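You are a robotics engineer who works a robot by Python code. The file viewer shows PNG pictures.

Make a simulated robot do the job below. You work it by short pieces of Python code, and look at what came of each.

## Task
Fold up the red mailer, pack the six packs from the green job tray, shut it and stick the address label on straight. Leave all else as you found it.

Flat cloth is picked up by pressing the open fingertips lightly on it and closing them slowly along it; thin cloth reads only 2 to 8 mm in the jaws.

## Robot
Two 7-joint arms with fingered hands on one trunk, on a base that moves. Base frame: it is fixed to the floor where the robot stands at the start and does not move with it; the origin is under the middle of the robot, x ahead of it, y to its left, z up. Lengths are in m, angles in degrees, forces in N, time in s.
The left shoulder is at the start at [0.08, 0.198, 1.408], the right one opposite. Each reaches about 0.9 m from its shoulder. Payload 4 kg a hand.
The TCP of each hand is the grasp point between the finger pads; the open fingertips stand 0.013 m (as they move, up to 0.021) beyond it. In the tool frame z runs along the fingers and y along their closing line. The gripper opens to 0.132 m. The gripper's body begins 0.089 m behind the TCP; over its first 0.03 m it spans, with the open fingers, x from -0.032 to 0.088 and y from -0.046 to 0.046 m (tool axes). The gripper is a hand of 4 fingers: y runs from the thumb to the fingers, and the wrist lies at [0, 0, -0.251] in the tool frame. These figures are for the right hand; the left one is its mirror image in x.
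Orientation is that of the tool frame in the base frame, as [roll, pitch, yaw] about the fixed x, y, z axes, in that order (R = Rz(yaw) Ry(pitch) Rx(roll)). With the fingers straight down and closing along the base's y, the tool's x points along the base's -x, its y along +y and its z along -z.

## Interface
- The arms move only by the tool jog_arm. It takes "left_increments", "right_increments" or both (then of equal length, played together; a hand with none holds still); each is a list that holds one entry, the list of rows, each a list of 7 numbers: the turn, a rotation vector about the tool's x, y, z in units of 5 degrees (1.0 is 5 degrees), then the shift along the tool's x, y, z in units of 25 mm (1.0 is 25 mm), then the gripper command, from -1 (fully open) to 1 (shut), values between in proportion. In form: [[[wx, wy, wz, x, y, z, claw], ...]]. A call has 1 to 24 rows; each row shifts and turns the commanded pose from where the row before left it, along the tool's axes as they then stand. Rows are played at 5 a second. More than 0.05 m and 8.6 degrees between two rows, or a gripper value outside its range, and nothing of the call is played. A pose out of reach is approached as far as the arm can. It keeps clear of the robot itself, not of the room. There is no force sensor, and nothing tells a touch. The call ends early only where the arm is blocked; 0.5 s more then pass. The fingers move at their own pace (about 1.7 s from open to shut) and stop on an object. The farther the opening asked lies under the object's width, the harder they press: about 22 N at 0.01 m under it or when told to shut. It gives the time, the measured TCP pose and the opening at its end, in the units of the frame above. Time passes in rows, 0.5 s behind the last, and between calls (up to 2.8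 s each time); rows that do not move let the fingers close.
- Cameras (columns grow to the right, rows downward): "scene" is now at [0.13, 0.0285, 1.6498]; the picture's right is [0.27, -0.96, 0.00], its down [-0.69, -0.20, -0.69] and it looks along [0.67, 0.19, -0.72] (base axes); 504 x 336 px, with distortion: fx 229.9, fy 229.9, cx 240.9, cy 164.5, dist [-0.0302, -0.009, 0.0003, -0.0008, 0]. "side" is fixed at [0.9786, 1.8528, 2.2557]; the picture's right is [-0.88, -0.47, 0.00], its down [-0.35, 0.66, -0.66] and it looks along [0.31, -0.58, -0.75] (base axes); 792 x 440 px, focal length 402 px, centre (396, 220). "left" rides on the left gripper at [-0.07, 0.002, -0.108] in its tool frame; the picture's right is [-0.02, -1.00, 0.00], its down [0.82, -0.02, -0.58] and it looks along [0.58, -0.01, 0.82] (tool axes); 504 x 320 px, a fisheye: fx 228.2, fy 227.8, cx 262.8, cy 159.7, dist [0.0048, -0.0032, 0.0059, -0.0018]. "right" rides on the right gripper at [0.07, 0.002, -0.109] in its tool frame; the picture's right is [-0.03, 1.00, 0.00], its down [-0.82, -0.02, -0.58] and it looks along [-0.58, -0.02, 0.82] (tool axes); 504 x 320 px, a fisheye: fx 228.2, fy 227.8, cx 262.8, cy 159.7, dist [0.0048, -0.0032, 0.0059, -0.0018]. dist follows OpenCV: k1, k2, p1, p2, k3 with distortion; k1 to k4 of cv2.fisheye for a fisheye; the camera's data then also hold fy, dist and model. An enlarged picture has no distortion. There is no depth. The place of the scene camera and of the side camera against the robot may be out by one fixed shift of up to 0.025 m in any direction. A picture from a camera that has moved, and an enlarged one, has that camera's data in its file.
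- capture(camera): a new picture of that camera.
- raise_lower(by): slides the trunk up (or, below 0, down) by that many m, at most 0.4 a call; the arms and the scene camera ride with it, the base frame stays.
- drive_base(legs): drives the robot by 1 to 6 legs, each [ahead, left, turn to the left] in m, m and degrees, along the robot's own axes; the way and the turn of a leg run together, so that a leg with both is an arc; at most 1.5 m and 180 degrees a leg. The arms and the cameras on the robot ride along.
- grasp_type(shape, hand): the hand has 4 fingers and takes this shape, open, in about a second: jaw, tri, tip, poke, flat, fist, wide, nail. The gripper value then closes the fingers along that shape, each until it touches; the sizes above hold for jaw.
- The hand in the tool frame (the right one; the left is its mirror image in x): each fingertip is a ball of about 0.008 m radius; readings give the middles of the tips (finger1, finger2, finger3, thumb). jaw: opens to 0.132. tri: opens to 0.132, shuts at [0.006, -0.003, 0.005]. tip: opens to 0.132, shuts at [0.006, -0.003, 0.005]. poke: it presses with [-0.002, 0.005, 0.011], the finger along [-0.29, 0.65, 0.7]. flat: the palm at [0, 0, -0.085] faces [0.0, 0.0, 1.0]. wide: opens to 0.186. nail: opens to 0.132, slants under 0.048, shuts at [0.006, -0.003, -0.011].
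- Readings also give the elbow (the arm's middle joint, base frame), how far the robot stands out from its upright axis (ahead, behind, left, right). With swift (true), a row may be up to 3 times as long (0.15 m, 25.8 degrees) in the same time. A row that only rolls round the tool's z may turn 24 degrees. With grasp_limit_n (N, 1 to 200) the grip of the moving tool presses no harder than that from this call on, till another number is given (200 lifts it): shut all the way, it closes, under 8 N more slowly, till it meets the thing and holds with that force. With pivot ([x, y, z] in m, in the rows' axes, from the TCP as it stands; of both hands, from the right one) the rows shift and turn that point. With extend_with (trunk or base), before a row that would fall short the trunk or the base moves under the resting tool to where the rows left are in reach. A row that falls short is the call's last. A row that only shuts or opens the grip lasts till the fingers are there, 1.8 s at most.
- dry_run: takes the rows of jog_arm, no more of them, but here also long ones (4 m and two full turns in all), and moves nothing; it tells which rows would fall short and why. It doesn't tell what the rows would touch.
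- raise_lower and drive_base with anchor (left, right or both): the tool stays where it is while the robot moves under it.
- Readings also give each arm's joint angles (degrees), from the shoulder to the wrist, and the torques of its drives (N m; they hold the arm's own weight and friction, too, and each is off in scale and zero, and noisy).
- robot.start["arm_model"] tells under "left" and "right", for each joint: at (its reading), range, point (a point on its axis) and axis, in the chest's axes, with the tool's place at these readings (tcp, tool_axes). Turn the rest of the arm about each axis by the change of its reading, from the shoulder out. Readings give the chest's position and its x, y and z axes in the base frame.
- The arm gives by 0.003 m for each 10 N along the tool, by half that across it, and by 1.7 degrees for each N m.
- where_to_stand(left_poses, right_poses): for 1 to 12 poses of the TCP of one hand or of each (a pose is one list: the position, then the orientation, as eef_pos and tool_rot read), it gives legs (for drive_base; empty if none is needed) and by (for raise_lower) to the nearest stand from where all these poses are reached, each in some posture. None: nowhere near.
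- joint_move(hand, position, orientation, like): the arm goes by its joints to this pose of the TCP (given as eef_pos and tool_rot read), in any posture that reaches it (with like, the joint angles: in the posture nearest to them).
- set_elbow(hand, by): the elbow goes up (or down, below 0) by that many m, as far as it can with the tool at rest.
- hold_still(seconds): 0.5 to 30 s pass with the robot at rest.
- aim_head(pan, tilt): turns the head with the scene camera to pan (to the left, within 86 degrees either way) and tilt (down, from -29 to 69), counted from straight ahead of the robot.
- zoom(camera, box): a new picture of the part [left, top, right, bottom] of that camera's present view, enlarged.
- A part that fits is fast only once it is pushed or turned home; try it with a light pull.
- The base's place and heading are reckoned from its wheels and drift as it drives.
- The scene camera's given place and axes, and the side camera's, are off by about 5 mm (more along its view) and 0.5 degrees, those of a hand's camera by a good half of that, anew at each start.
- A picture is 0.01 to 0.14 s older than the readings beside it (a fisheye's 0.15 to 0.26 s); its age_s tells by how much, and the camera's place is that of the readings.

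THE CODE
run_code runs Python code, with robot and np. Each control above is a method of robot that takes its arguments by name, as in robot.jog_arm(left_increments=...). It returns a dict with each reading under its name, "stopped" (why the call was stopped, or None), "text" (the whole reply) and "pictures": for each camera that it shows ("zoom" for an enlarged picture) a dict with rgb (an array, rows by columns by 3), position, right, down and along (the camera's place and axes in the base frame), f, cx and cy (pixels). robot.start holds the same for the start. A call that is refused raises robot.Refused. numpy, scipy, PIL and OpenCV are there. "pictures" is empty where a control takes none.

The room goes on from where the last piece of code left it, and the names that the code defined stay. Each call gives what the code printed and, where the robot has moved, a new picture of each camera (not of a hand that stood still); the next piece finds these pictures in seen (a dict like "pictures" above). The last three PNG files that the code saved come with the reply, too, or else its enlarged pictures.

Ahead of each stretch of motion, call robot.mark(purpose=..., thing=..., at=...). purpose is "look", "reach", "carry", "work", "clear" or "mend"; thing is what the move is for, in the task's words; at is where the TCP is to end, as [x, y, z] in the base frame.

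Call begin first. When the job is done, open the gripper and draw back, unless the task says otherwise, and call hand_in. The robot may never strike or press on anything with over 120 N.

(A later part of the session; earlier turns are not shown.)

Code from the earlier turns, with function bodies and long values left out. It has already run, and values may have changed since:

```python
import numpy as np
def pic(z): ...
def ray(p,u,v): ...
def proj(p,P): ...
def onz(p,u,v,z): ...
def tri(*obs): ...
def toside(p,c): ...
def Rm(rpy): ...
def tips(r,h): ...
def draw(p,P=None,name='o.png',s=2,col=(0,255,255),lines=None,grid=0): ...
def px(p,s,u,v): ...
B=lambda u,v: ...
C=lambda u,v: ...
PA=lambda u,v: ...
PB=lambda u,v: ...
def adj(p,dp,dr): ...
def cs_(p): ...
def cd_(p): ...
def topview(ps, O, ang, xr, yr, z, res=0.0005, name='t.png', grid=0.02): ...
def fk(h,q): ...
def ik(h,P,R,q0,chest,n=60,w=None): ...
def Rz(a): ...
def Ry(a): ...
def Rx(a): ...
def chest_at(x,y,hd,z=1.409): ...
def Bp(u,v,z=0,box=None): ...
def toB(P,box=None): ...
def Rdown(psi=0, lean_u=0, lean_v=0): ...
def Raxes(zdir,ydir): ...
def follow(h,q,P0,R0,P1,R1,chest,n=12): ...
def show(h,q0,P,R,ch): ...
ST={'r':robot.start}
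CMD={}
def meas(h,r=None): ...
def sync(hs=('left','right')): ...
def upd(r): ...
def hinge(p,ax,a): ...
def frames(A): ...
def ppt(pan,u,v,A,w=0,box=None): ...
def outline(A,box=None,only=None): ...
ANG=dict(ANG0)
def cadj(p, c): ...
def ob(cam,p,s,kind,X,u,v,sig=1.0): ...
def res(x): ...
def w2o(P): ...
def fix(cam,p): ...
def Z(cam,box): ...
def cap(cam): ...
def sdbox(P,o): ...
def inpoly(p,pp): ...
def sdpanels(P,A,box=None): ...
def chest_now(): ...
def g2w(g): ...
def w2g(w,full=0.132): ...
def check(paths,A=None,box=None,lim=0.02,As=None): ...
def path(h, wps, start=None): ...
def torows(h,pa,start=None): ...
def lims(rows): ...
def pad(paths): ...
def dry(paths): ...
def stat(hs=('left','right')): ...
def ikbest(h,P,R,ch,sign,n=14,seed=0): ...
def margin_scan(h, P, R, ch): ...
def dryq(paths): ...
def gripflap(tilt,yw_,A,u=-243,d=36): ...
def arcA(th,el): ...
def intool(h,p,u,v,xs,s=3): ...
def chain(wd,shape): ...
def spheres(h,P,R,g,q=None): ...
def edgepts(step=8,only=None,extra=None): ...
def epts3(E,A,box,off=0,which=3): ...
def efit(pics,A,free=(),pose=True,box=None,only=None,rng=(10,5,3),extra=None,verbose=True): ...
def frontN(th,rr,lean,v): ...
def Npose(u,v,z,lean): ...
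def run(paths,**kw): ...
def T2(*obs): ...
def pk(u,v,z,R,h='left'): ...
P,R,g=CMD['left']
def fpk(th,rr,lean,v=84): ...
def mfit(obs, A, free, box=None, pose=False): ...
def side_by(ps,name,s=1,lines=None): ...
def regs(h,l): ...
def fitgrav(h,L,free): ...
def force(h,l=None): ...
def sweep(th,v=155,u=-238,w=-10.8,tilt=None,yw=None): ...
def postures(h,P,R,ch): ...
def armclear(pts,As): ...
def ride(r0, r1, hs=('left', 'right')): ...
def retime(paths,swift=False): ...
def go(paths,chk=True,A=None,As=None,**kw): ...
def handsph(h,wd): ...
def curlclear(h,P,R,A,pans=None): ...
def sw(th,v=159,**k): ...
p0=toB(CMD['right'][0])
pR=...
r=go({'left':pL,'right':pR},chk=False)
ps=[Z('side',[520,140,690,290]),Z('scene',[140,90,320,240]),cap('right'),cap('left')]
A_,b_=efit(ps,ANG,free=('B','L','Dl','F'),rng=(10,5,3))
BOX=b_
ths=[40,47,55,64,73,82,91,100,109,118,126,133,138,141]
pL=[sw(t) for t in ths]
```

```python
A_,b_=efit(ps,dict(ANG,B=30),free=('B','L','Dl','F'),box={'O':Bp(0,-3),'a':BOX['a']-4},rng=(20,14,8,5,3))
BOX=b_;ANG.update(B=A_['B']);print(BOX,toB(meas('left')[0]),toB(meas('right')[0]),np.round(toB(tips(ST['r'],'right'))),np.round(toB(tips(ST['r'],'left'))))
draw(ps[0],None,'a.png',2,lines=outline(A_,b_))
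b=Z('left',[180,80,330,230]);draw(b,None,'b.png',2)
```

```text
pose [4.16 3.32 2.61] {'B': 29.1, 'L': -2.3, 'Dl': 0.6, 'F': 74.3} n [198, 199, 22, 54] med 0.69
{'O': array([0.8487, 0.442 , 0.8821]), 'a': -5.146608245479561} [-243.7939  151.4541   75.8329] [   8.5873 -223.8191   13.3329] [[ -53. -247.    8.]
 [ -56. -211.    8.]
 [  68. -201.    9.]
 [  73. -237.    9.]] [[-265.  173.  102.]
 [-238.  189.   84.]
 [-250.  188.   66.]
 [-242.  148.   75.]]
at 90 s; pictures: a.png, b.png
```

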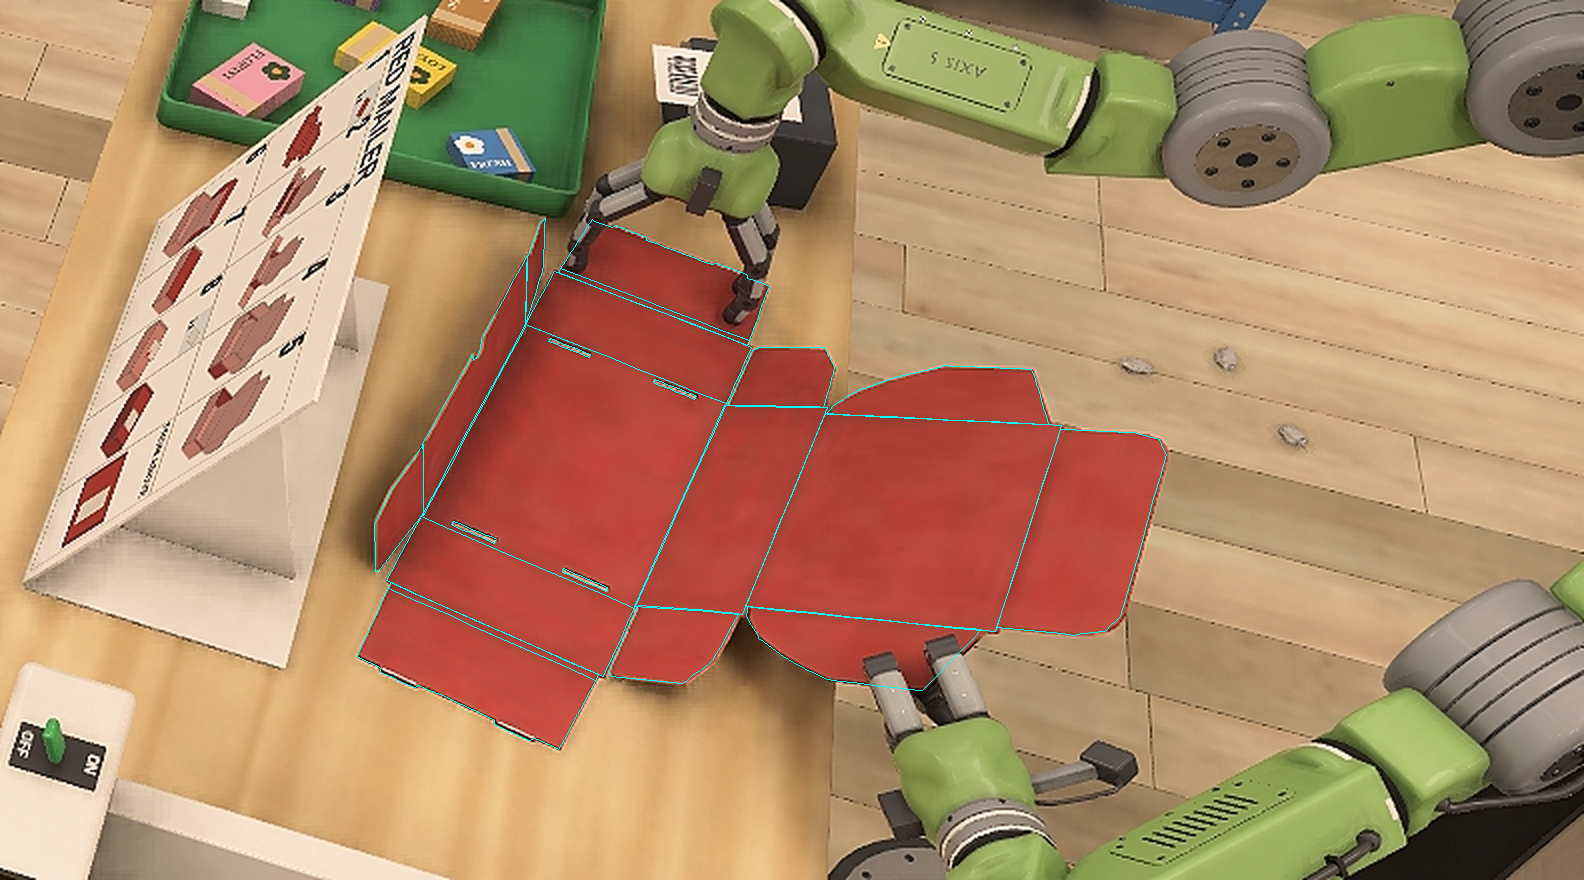

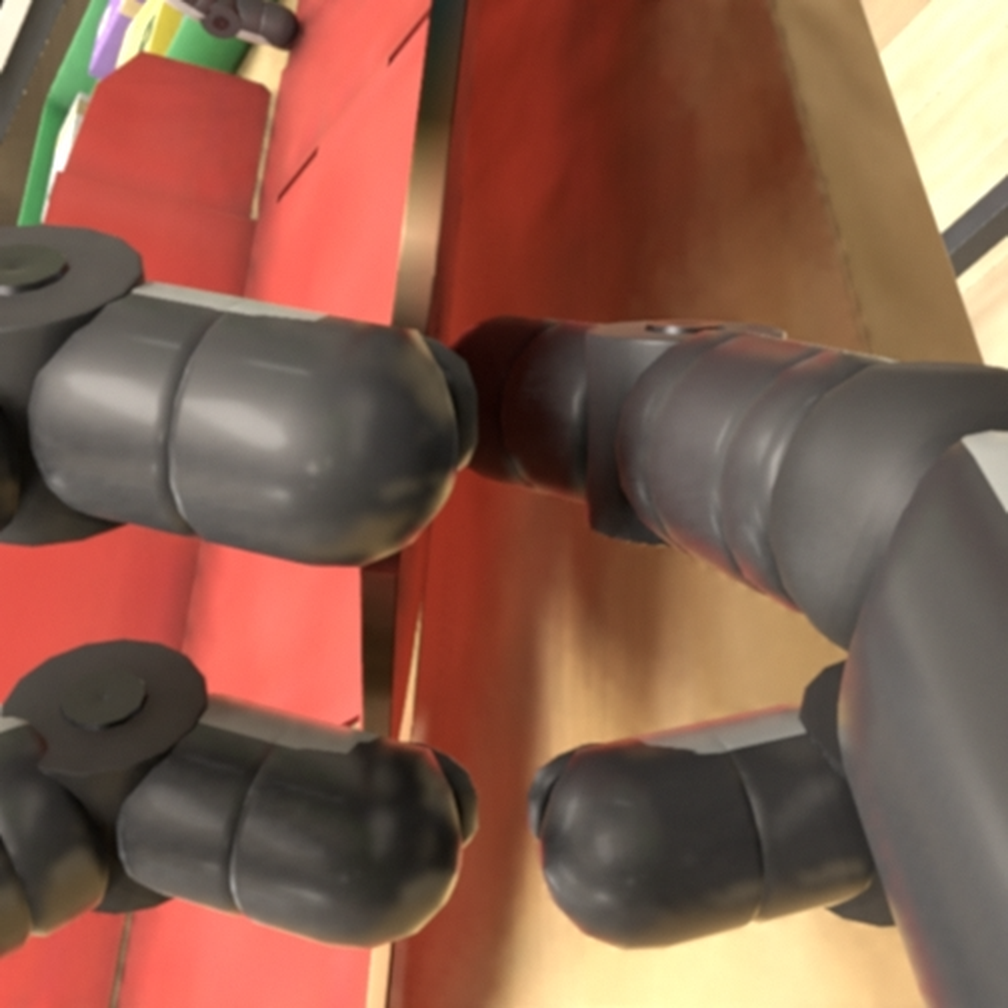

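```python
def sw(th,v=159,**k): return sweep(th,v=v,tilt=np.interp(th,[30,50,95,120,146],[15,14,16,28,42]),yw=np.interp(th,[30,100,146],[30,30,36]),**k)+(g,)
for th in(27,38,50,62,75,90,105,120,135,146):
    P,R,_=sw(th);print(th,round(curlclear('left',P,R,dict(ANG,B=th))),margin_scan('left',P,R,chest_now()),end=' | ')
p0=toB(CMD['right'][0])
pR=path('right',[(Bp(p0[0],p0[1],20),None,None,2),(Bp(-2,-245,20),Rdown(90,0,-2),w2g(0.104),3),(Bp(-2,-245,1),None,None,3)])
pL=path('left',[sw(26,v=160)+(5,)])
ths=[26]*8+[30,36,44,53,63,73,83,93,103,112,121,129,135,140,143]
pL2=pad({'left':pL,'right':pR})['left']+[sw(t) for t in ths[8:]]
print();check({'left':pL2,'right':pR},As=[dict(ANG,B=t) for t in ths]);print(dryq(retime({'left':pL2,'right':pR})))
```

```text
27 -3 (108, 113) | 38 -1 (108, 113) | 50 0 (107, 111) | 62 2 (105, 109) | 75 6 (102, 107) | 90 11 (99, 103) | 105 14 (94, 98) | 120 18 (87, 92) | 135 20 (79, 84) | 146 19 (73, 78) | 
23 rows; right/tip/table -10@7, right/tip/Ir -7@7, left/tip/Dl -7@0, left/fing/Dl -4@3, right/tip/Rr 1@0, right/tip/Sr 5@0, right/fing/Ir 7@7, left/body/machine 8@12, right/body/Dr 20@18 {'left': array([ 21.,  28.,  41.,   8.,  85., -87.,  67.]), 'right': array([ -0.,  23.,  17.,  56., 142., 118., -29.])}
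every row is in reach
at 90 s; pictures: scene, side
```

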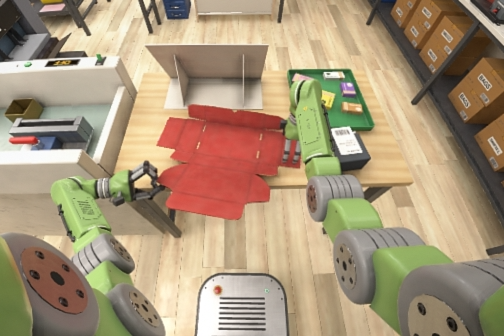

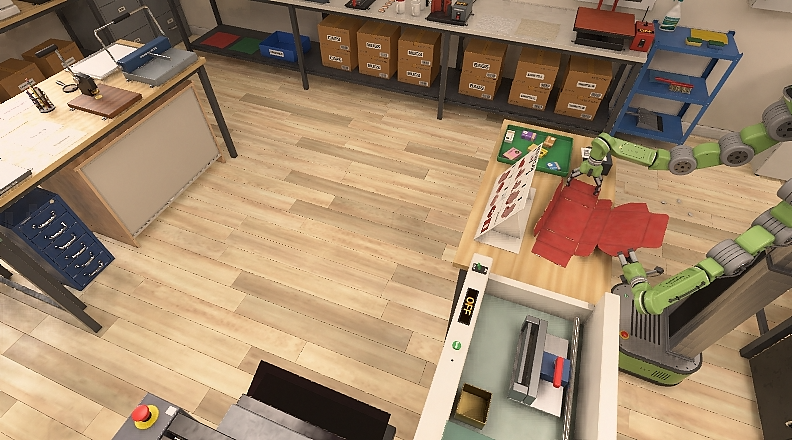

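```python
def sw(th,v=None,**k): return sweep(th,v=v or np.interp(th,[60,110],[161,155]),u=np.interp(th,[70,125],[-265,-226]),tilt=np.interp(th,[30,50,95,120,146],[15,14,16,28,42]),yw=np.interp(th,[30,100,146],[30,31,36]),**k)+(g,)
print([(th,round(curlclear('left',*sw(th)[:2],dict(ANG,B=th)))) for th in(27,38,50,62,75,90,105,120,135,146)])
pL=path('left',[(Bp(-246,166,70),None,None,2),sw(24)+(3,)])
robot.mark(purpose='mend',thing='red mailer: set the hold square on the right flap',at=list(pR[-1][0]))
check({'left':pL,'right':pR},A=dict(ANG,B=27))
r=go({'left':pL,'right':pR},chk=False)
ps=[Z('side',[520,140,690,290]),Z('scene',[140,90,320,240]),cap('right'),cap('left')];A_,b_=efit(ps,dict(ANG,B=26),free=('B','L','Dl','F'),rng=(14,8,5,3))
BOX=b_;ths=[28,35,44,53,63,73,83,93,103,112,121,129,135,140,143]
pL2=[sw(t) for t in ths];check({'left':pL2},As=[dict(ANG,B=t) for t in ths]);print(dryq(retime({'left':pL2})))
```

```text
[(27, 15), (38, 15), (50, 15), (62, 15), (75, 13), (90, 10), (105, 11), (120, 14), (135, 19), (146, 21)]
8 rows; right/tip/table -10@7, right/tip/Ir -7@7, left/tip/Dl -1@0, right/tip/Rr 1@0, right/tip/Sr 5@0, left/fing/Dl 6@0, right/fing/Ir 7@7 {'left': array([  50.,  -11.,   48.,   39.,  131., -151.,  -30.]), 'right': array([ -0.,  23.,  17.,  56., 142., 118., -29.])}
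left B [-254.2  164.6   63.9] err [ 1.5 -0.7 -2.1] [-0.1 -0.   0.2] w 0.0002 q [50.2, -11.6, 48.4, 38.6, 130.6, -150.6, -29.8] elb [-522.  127.  234.]
right B [   2.2 -243.2   13.7] err [ 4.2  1.8 12.7] [-0.6 -0.2  0.1] w 0.1033 q [-0.7, 22.9, 19.2, 56.3, 139.7, 121.4, -30.9] elb [-297. -308.  257.]
pose [ 0.18 -0.04  0.05] {'B': 26.2, 'L': -1.9, 'Dl': 0.7, 'F': 74.4} n [208, 212, 20, 58] med 0.66
15 rows; right/tip/table -10@0, right/tip/Ir -7@0, left/tip/Dl 1@1, right/fing/Ir 7@0, right/body/Dr 20@10 {'left': array([ 21.,  25.,  44.,   8.,  85., -86.,  67.])}
every row is in reach
at 92 s; pictures: scene, right, left, side, 272_zoom.png, 273_zoom.png
```

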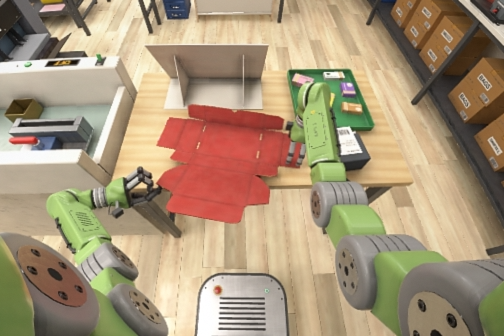

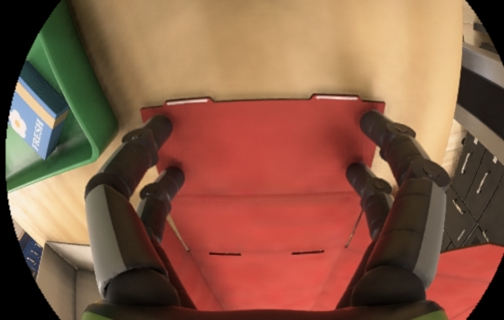

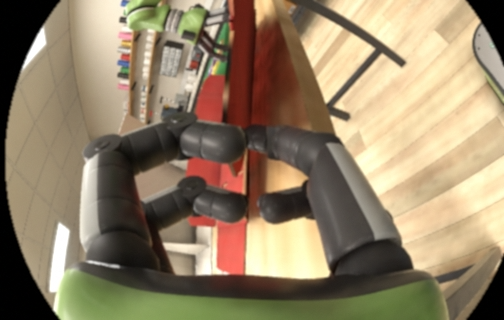

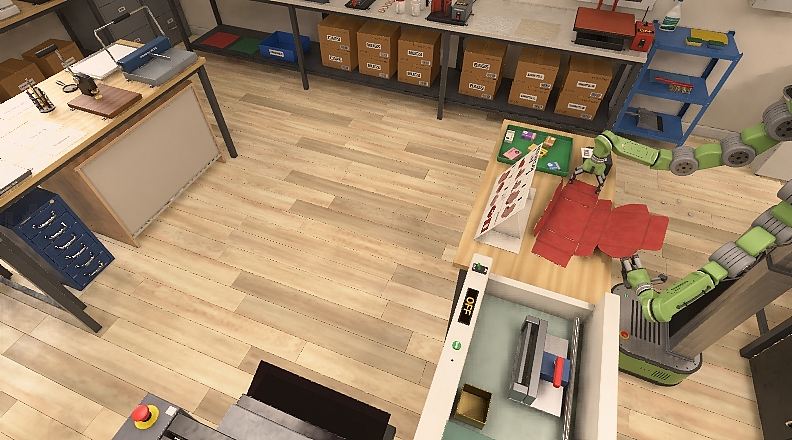

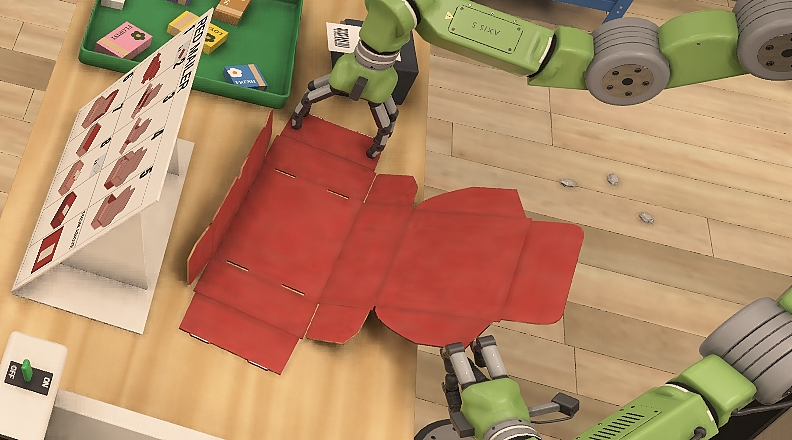

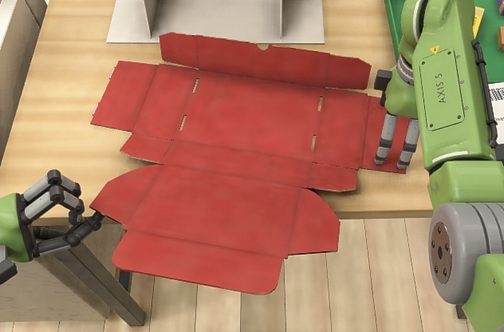

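```python
robot.mark(purpose='work',thing='red mailer: crease the back wall past upright',at=list(sw(143)[0]))
r=go({'left':pL2[:13]},chk=False);print(force('left'),r['left_fingertips'])
ps=[Z('side',[510,140,660,290]),Z('scene',[140,70,320,220]),cap('right'),cap('left')];A_,b_=efit(ps,dict(ANG,B=128,L=5),free=('B','L','Dl','BEl'),rng=(14,8,5,3))
draw(ps[0],None,'a.png',2,lines=outline(A_,b_));draw(ps[1],None,'b.png',2,lines=outline(A_,b_))
```

```text
left B [ 12.8 161.8 112.8] err [-0.4  3.8  1. ] [-0.2 -0.3  0.1] w 0.0002 q [22.8, 21.3, 44.9, 14.3, 90.6, -93.9, 59.8] elb [-376.  168.  320.]
[ 3.2  1.3 -2.1] [[-0.0181, 0.0112, -0.0338], [0.0177, 0.011, -0.0325], [0.0176, -0.0105, -0.0325], [-0.0001, 0.0001, 0.0042]]
pose [ 3.15  0.13 -0.23] {'B': 128.1, 'L': 6.6, 'Dl': 7.1, 'BEl': 0.0} n [104, 116, 20, 66] med 0.87
at 95 s; pictures: scene, left, side, a.png, b.png
```

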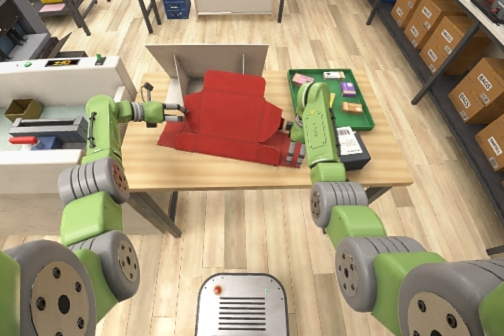

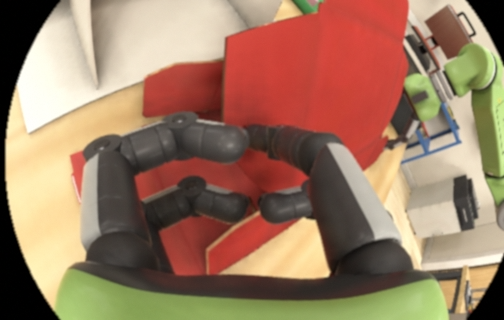

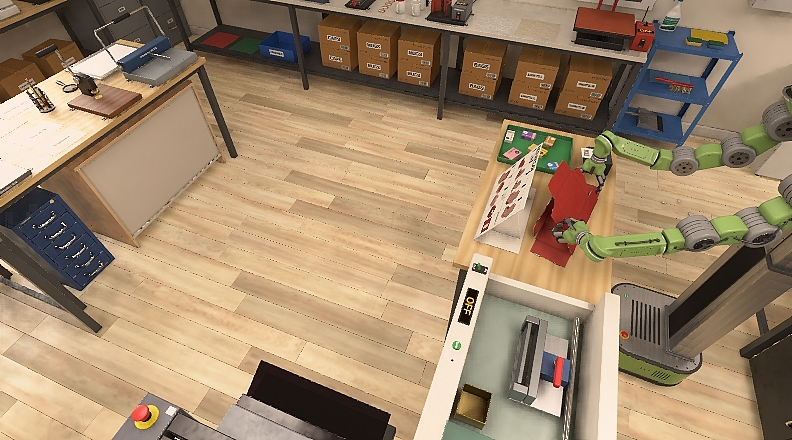

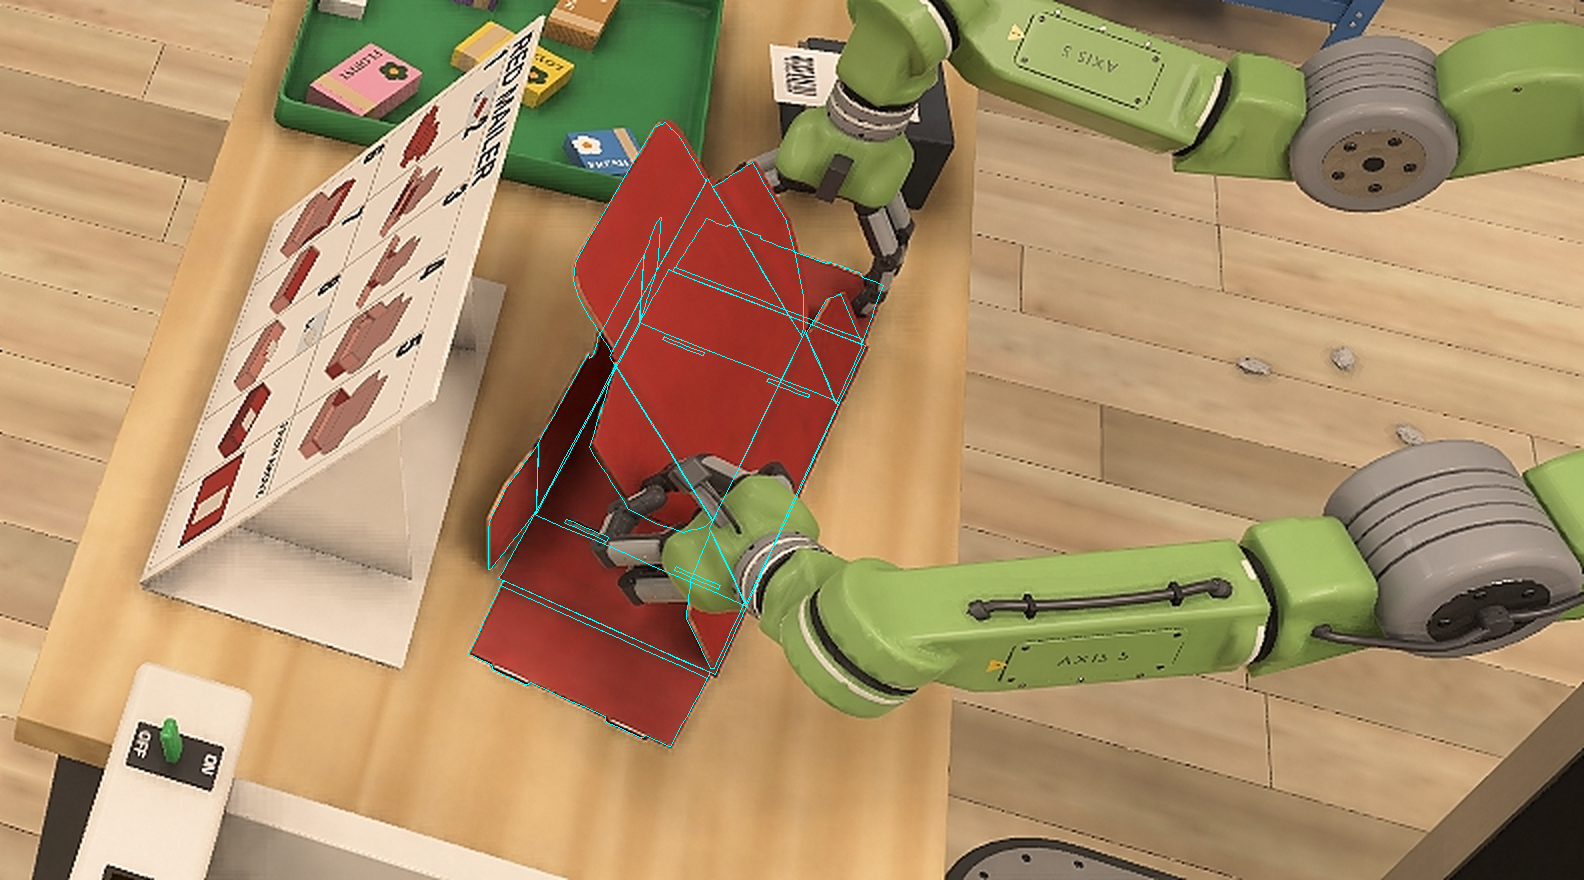

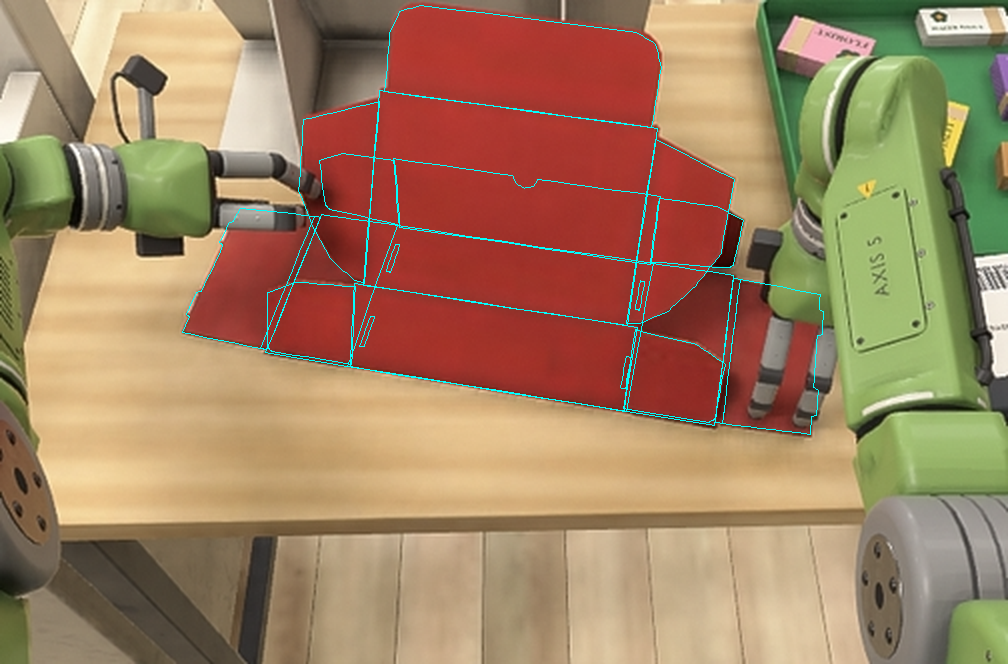

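```python
BOX=b_
way=[(136.5,-222,152,42,36),(137,-208,143,48,36),(138,-192,130,53,36),(139.5,-175,117,56,36),(141.5,-160,107,57,36),(144,-149,101,58,36),(146,-147,100,58,36),(146.5,-147,100,58,36)]
pL=[sweep(t,v=v,u=u,tilt=ti,yw=y)+(g,) for t,u,v,ti,y in way]
As=[dict(ANG,B=b,L=l,Dl=d) for b,l,d in((130,6,7),(132,6,5),(135,5,2),(138,3,0),(141,1,0),(144,0,0),(146,0,0))]
check({'left':pL},As=As);print([round(curlclear('left',p[0],p[1],A)) for p,A in zip(pL,As+As[-1:])])
r=go({'left':pL},chk=False);print(force('left'),r['left_fingertips'])
ps=[Z('side',[510,140,660,290]),Z('scene',[140,70,320,220]),cap('right'),cap('left')];A_,b_=efit(ps,dict(ANG,B=144,L=0),free=('B','L','Dl','BEl','BEr'),rng=(14,8,5,3))
draw(ps[0],None,'a.png',2,lines=outline(A_,b_))
```

```text
8 rows; right/tip/table -10@0, right/tip/Ir -7@0, left/tip/Dl -3@0, left/tip/B 0@7, left/tip/L 0@4, right/fing/Ir 7@0, left/tip/BEl 7@4 {'left': array([ 13., -10.,  68.,  26.,  65., -75.,  82.])}
[17, 13, 11, 11, 12, 13, 13, 12]
left B [-28.1 108.6  59.1] err [ 4.4  6.7 11.3] [ 0.2 -1.4  0.6] w 0.0002 q [13.2, -11.5, 67.5, 30.7, 65.2, -76.3, 83.1] elb [-454.   91.  281.]
[-12.2  -9.9 -12. ] [[-0.0181, 0.0112, -0.0338], [0.0177, 0.011, -0.0325], [0.0176, -0.0105, -0.0325], [-0.004, 0.0046, 0.0047]]
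pose [-0.23 -0.72  0.03] {'B': 140.0, 'L': 5.6, 'Dl': 4.6, 'BEl': -0.0, 'BEr': 8.2} n [89, 46, 21, 32] med 0.73
at 98 s; pictures: scene, left, side, a.png
```

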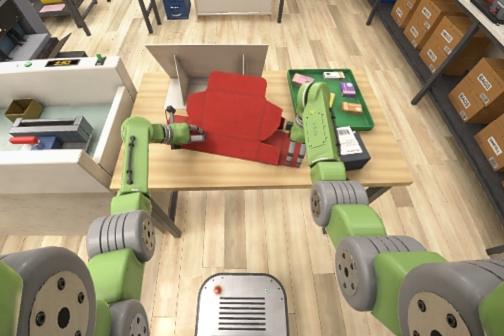

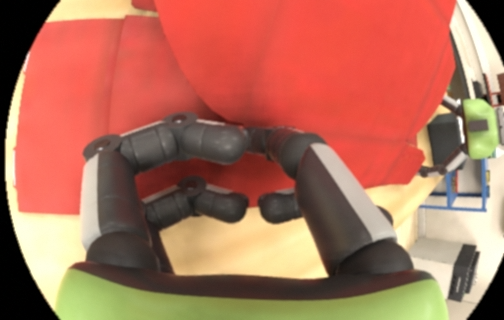

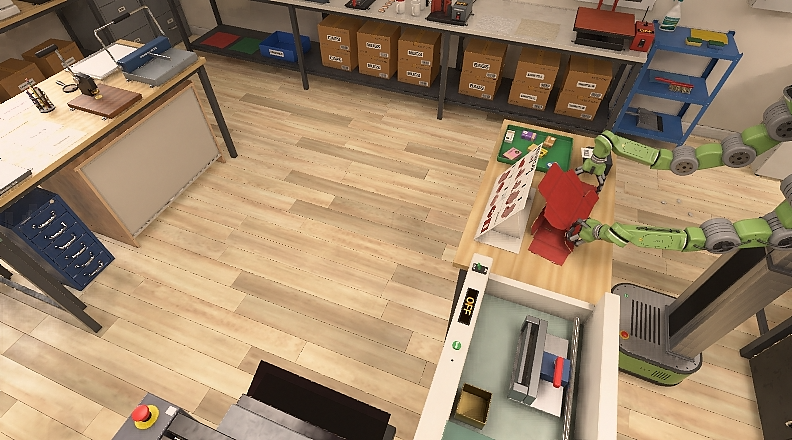

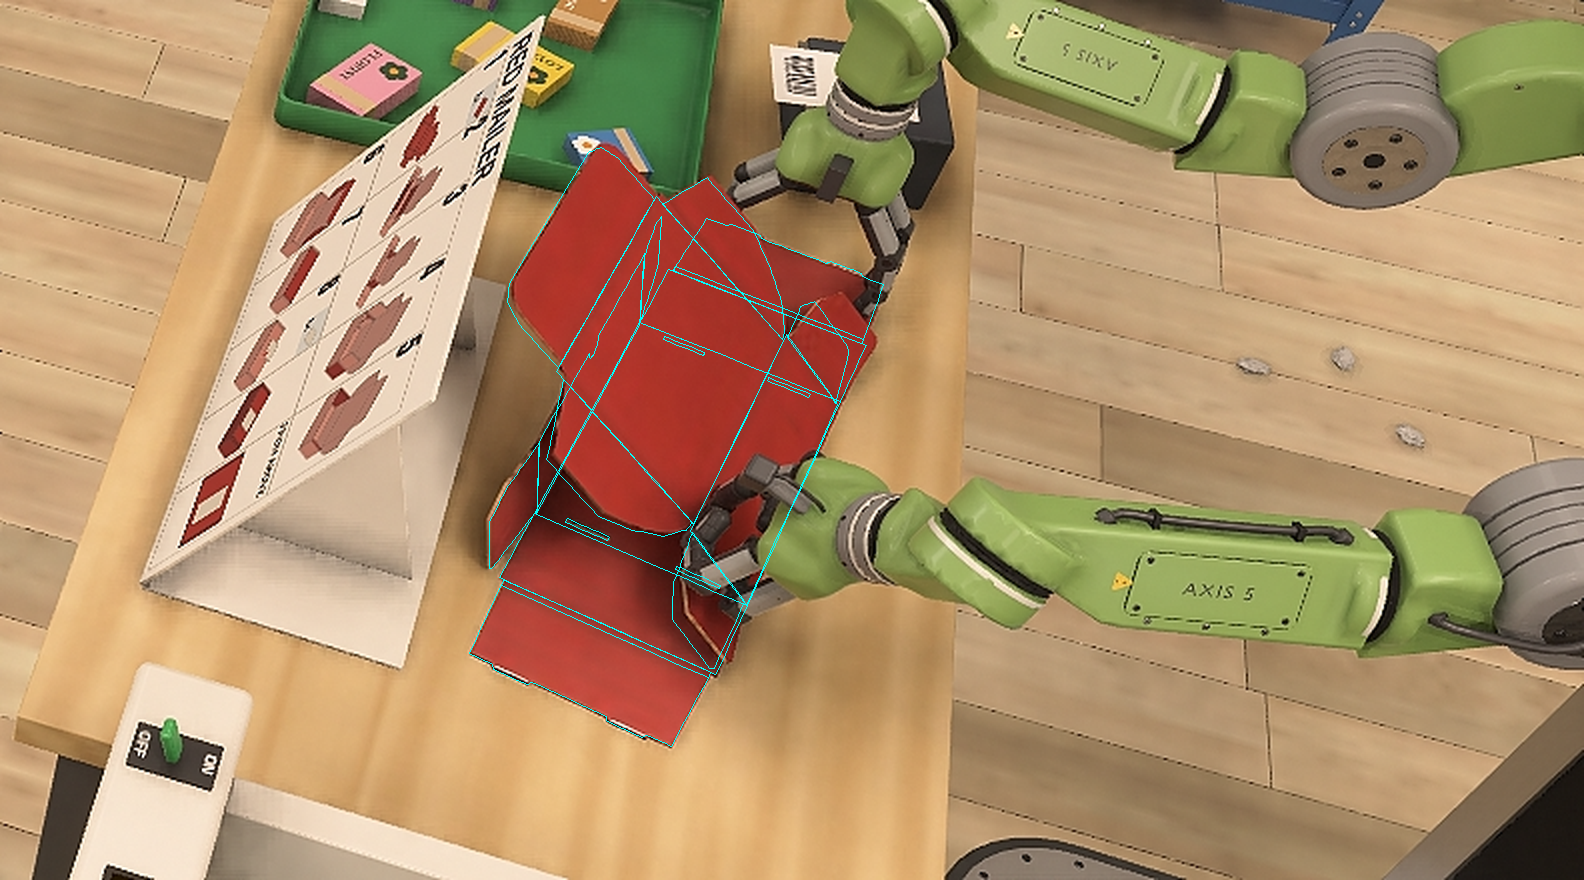

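```python
r=upd(robot.hold_still(seconds=5));print(force('left'))
way=[(139,-152,104,57,36),(132,-170,117,52,36),(123,-192,134,42,35),(112,-214,150,30,33),(100,-232,157,20,31),(88,-245,160,16,30),(76,-250,161,15,30),(66,-250,161,15,30),(57,-250,163,15,30),(52,-250,178,15,30),(52,-248,195,15,30)]
pL=[sweep(t,v=v,u=u,tilt=ti,yw=y)+(g,) for t,u,v,ti,y in way]
As=[dict(ANG,B=max(w[0]-1,62),L=2) for w in way]
check({'left':pL},As=As);print([round(curlclear('left',p[0],p[1],A)) for p,A in zip(pL,As)])
robot.mark(purpose='clear',thing='red mailer: let the back wall go',at=list(pL[-1][0]))
r=go({'left':pL},chk=False)
ps=[Z('side',[510,140,680,290]),Z('scene',[140,70,320,220]),cap('right'),cap('left')];A_,b_=efit(ps,dict(ANG,B=65,L=0),free=('B','L','Dl','BEl','BEr','F'),rng=(20,14,8,5,3))
draw(ps[0],None,'a.png',2,lines=outline(A_,b_))
```

```text
[ 5.4  2.4 -6.4]
11 rows; right/tip/table -10@0, right/tip/Ir -7@0, left/tip/B -1@0, left/tip/L -1@0, left/tip/Dl -0@1, left/fing/Dl 3@2, left/tip/BEl 7@0, right/fing/Ir 7@0, left/body/machine 9@10 {'left': array([  45.,    0.,   51.,   30.,  129., -144.,   -3.])}
[12, 9, 3, 5, 10, 11, 9, 6, 8, 28, 41]
left B [-193.   201.5  125.5] err [ 1.   2.3 -0.7] [0.  0.  0.2] w 0.0002 q [45.0, -1.0, 51.7, 30.7, 129.8, -144.7, -2.8] elb [-486.  165.  265.]
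pose [ 7.51 -1.3  -1.48] {'B': 62.8, 'L': -1.3, 'Dl': 0.3, 'BEl': -0.3, 'BEr': 1.3, 'F': 74.6} n [222, 111, 17, 66] med 0.79
at 107 s; pictures: scene, left, side, a.png
```

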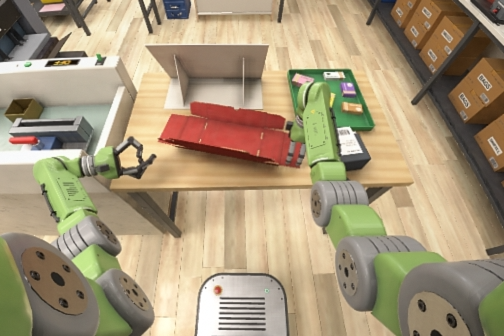

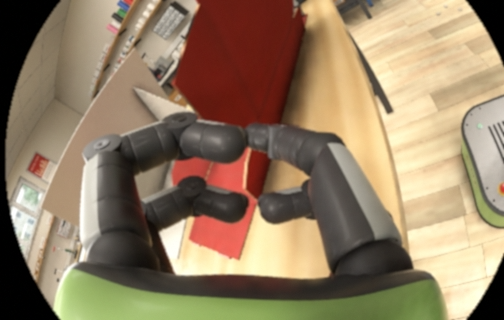

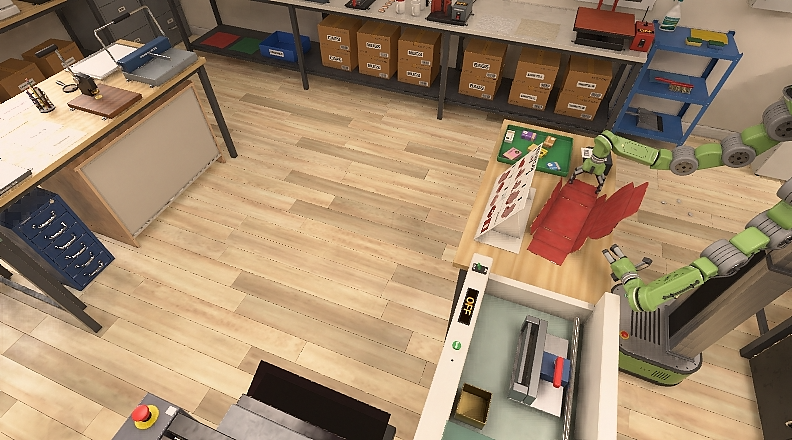

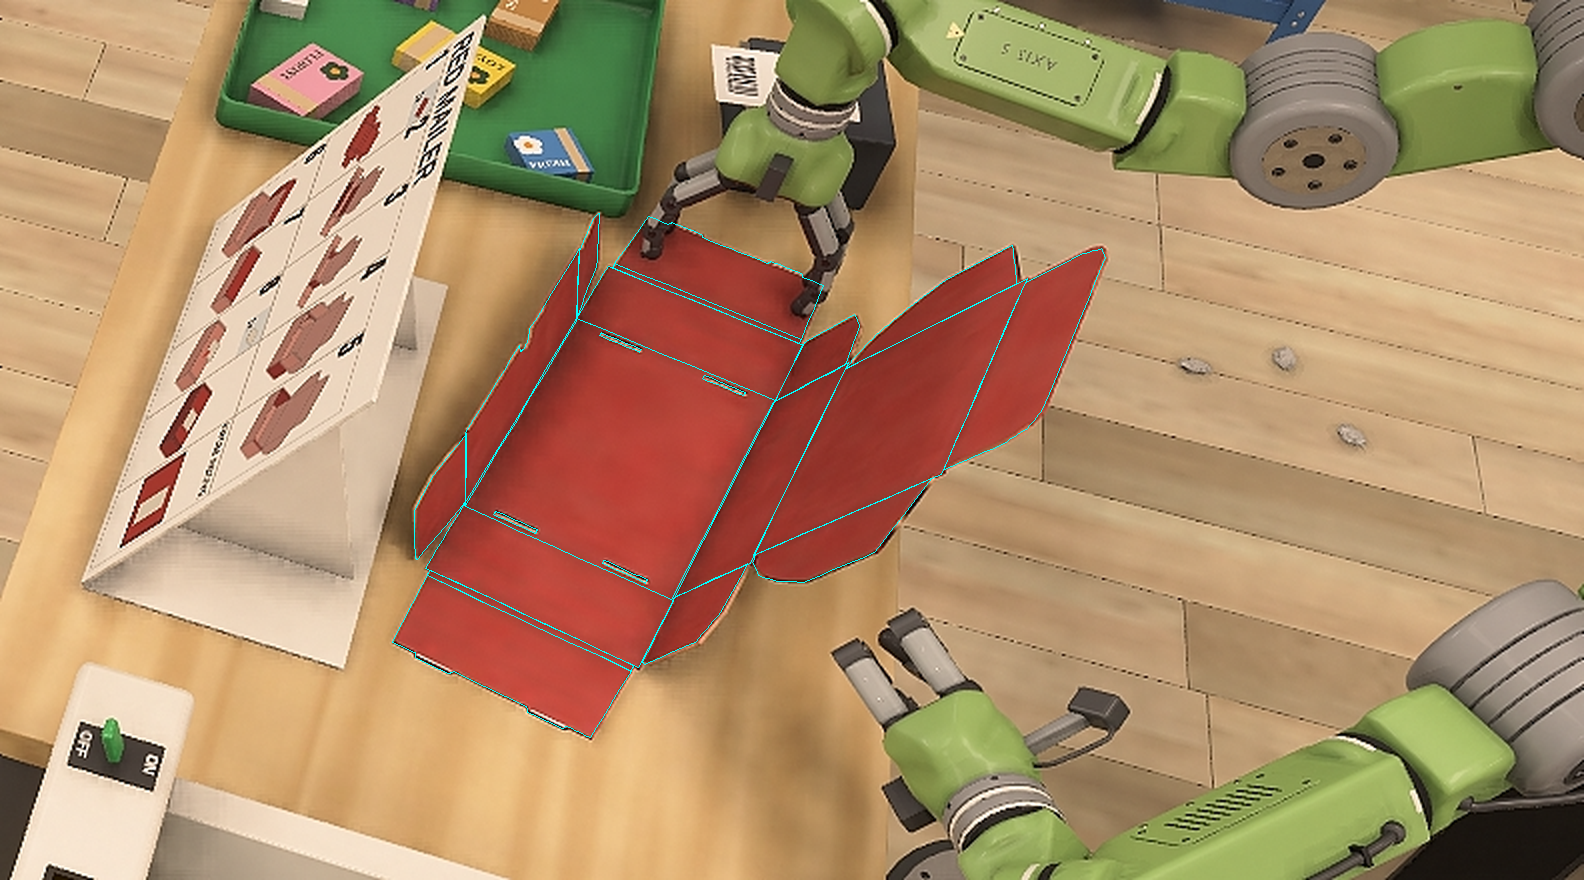

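```python
import inspect
BOX=b_; ANG.update(B=62.8,L=-1.3,F=75,FEl=-7,FEr=-7)
print(BOX, ANG)
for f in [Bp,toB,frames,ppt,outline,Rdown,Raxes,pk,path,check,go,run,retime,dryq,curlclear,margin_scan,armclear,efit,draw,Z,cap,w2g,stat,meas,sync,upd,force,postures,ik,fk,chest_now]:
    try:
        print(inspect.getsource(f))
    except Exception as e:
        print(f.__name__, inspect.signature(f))
```

```text
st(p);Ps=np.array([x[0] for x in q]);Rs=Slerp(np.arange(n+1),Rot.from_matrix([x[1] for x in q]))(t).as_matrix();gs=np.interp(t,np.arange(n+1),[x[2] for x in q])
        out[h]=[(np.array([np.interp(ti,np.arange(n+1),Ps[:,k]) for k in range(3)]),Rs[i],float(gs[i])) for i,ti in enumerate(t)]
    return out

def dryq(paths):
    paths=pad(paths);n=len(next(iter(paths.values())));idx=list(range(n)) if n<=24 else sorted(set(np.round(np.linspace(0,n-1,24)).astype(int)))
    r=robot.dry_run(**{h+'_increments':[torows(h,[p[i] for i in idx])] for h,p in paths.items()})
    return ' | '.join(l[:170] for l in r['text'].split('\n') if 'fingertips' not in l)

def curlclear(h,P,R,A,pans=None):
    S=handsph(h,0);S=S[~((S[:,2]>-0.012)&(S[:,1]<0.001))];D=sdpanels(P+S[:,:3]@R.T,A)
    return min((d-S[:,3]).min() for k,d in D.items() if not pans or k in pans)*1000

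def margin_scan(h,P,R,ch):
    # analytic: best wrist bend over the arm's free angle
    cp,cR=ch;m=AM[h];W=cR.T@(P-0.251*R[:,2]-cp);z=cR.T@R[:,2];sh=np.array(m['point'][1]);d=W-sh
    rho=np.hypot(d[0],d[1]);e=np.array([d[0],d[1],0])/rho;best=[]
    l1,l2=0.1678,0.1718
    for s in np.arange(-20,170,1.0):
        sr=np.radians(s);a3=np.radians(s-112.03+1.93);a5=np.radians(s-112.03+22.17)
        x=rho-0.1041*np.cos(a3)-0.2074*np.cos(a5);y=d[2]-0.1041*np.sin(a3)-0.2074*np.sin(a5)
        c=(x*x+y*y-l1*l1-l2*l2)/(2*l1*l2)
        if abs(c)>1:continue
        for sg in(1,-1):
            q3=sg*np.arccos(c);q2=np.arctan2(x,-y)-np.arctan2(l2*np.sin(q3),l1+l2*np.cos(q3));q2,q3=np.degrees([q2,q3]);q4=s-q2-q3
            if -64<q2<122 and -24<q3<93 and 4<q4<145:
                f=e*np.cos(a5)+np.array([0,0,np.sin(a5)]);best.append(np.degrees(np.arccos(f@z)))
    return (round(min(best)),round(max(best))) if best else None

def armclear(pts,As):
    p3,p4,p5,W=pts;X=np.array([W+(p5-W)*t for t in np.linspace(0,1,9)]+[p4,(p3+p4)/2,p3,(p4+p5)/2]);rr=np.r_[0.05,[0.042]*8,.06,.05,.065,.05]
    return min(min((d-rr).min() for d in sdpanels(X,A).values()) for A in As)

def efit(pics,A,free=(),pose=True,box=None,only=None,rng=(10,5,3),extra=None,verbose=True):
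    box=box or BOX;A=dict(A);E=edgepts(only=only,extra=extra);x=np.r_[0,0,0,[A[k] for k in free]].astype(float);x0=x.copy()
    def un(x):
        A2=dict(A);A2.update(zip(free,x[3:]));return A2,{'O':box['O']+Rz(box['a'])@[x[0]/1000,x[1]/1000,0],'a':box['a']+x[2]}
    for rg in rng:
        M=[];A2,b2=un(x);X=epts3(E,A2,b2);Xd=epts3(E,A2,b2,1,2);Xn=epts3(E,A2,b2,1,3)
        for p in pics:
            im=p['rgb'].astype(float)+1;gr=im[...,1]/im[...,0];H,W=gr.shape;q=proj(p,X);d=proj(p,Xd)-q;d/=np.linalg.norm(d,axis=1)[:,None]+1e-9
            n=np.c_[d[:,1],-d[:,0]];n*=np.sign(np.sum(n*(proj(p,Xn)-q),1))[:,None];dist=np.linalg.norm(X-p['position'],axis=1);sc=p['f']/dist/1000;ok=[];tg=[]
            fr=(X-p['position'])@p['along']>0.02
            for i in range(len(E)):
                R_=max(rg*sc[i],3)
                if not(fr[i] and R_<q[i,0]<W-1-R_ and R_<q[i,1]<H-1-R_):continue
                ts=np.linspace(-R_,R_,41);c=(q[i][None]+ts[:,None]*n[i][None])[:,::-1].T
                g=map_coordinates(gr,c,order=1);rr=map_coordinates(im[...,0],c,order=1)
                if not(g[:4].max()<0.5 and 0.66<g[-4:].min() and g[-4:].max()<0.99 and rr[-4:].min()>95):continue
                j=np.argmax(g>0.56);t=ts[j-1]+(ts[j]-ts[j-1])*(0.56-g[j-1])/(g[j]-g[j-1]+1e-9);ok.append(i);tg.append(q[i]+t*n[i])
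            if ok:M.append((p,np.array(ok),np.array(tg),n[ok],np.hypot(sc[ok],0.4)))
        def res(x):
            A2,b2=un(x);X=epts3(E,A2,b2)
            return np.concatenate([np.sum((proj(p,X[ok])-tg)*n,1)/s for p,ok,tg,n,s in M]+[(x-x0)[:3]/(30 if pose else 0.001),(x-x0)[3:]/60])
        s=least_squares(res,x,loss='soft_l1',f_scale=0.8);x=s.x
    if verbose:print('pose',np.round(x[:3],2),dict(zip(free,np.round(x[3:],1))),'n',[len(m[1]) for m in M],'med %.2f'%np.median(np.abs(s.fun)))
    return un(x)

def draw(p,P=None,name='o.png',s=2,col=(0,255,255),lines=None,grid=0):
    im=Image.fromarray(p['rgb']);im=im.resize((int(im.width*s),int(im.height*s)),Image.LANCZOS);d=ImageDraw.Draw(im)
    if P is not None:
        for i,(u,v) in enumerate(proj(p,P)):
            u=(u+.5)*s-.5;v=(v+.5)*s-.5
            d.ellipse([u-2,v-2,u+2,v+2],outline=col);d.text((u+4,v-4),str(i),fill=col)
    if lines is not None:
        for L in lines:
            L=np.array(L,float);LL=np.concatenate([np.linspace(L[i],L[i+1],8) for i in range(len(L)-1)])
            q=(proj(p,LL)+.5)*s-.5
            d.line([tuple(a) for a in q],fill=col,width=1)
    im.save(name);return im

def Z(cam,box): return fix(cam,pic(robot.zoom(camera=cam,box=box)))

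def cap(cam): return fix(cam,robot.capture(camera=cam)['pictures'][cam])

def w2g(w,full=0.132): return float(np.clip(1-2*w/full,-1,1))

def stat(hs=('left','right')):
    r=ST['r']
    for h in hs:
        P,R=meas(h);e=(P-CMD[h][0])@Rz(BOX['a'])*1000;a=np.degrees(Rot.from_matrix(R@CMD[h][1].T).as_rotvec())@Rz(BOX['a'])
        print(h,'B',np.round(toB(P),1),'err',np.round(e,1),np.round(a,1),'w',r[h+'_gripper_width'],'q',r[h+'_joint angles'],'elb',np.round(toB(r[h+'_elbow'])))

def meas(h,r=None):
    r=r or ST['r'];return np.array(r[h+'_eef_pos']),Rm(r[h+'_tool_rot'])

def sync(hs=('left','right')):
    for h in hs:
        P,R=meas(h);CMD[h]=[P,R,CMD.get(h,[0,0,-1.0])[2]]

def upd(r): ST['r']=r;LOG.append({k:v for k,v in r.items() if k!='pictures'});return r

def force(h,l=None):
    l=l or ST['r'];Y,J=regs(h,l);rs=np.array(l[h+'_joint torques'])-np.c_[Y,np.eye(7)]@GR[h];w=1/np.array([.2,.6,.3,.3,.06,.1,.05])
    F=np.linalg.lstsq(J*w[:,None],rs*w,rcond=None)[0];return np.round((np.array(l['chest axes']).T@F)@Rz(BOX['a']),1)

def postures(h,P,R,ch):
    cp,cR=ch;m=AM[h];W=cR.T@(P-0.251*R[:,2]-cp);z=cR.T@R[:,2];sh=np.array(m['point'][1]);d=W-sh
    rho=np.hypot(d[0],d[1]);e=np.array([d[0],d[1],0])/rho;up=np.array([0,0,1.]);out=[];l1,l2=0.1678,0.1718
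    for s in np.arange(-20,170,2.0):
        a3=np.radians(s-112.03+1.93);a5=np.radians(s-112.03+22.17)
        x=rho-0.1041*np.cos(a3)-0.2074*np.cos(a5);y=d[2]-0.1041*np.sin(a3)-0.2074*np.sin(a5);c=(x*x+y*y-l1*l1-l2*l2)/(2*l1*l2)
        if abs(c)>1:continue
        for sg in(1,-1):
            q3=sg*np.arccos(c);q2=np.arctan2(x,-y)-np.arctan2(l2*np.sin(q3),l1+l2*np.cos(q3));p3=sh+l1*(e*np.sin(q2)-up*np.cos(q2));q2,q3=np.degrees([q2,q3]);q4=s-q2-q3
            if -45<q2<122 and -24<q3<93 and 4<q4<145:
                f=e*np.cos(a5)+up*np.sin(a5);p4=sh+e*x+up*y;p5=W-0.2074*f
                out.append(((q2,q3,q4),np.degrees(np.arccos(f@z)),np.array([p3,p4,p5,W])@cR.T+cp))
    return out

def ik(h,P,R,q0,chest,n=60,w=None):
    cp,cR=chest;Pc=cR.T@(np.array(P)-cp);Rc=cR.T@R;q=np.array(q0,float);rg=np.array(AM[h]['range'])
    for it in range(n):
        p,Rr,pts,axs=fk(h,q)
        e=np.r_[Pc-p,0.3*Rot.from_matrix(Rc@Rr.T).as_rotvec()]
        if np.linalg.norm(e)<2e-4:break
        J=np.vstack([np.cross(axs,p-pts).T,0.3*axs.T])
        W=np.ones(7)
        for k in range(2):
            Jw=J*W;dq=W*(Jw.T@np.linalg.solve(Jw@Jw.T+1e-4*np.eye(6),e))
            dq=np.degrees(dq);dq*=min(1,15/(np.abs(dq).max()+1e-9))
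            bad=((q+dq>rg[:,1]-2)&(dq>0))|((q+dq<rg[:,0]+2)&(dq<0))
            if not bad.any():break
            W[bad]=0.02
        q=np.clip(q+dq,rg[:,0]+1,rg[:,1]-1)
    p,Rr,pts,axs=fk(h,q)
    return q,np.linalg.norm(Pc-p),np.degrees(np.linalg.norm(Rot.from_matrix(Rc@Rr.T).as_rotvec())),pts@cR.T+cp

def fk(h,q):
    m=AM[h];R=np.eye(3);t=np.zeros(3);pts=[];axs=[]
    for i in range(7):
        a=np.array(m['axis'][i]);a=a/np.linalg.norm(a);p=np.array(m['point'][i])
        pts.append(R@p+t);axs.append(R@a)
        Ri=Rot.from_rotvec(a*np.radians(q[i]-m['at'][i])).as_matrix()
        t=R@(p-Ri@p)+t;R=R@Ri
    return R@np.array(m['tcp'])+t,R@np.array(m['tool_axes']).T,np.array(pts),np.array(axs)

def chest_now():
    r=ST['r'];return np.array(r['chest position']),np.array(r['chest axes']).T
at 107 s; pictures: none, as the robot has not moved
```

```python
ps=cap('scene');pz=Z('side',[480,110,720,310]);pl=cap('left')
draw(ps,None,'a.png',2,lines=outline(ANG,BOX));draw(pz,None,'b.png',1,lines=outline(ANG,BOX));draw(pl,None,'c.png',2)
stat()
```

```text
left B [-205.6  197.6  125.5] err [ 0.9  2.3 -0.7] [0.  0.  0.2] w 0.0002 q [45.0, -1.0, 51.7, 30.7, 129.8, -144.7, -2.8] elb [-497.  154.  265.]
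right B [  -3.  -241.7   14.9] err [ 2.8  2.3 13.9] [-0.8  0.2 -0.1] w 0.1038 q [-0.8, 22.4, 21.1, 54.5, 139.7, 121.3, -30.4] elb [-300. -317.  256.]
at 107 s; pictures: a.png, b.png, c.png
```

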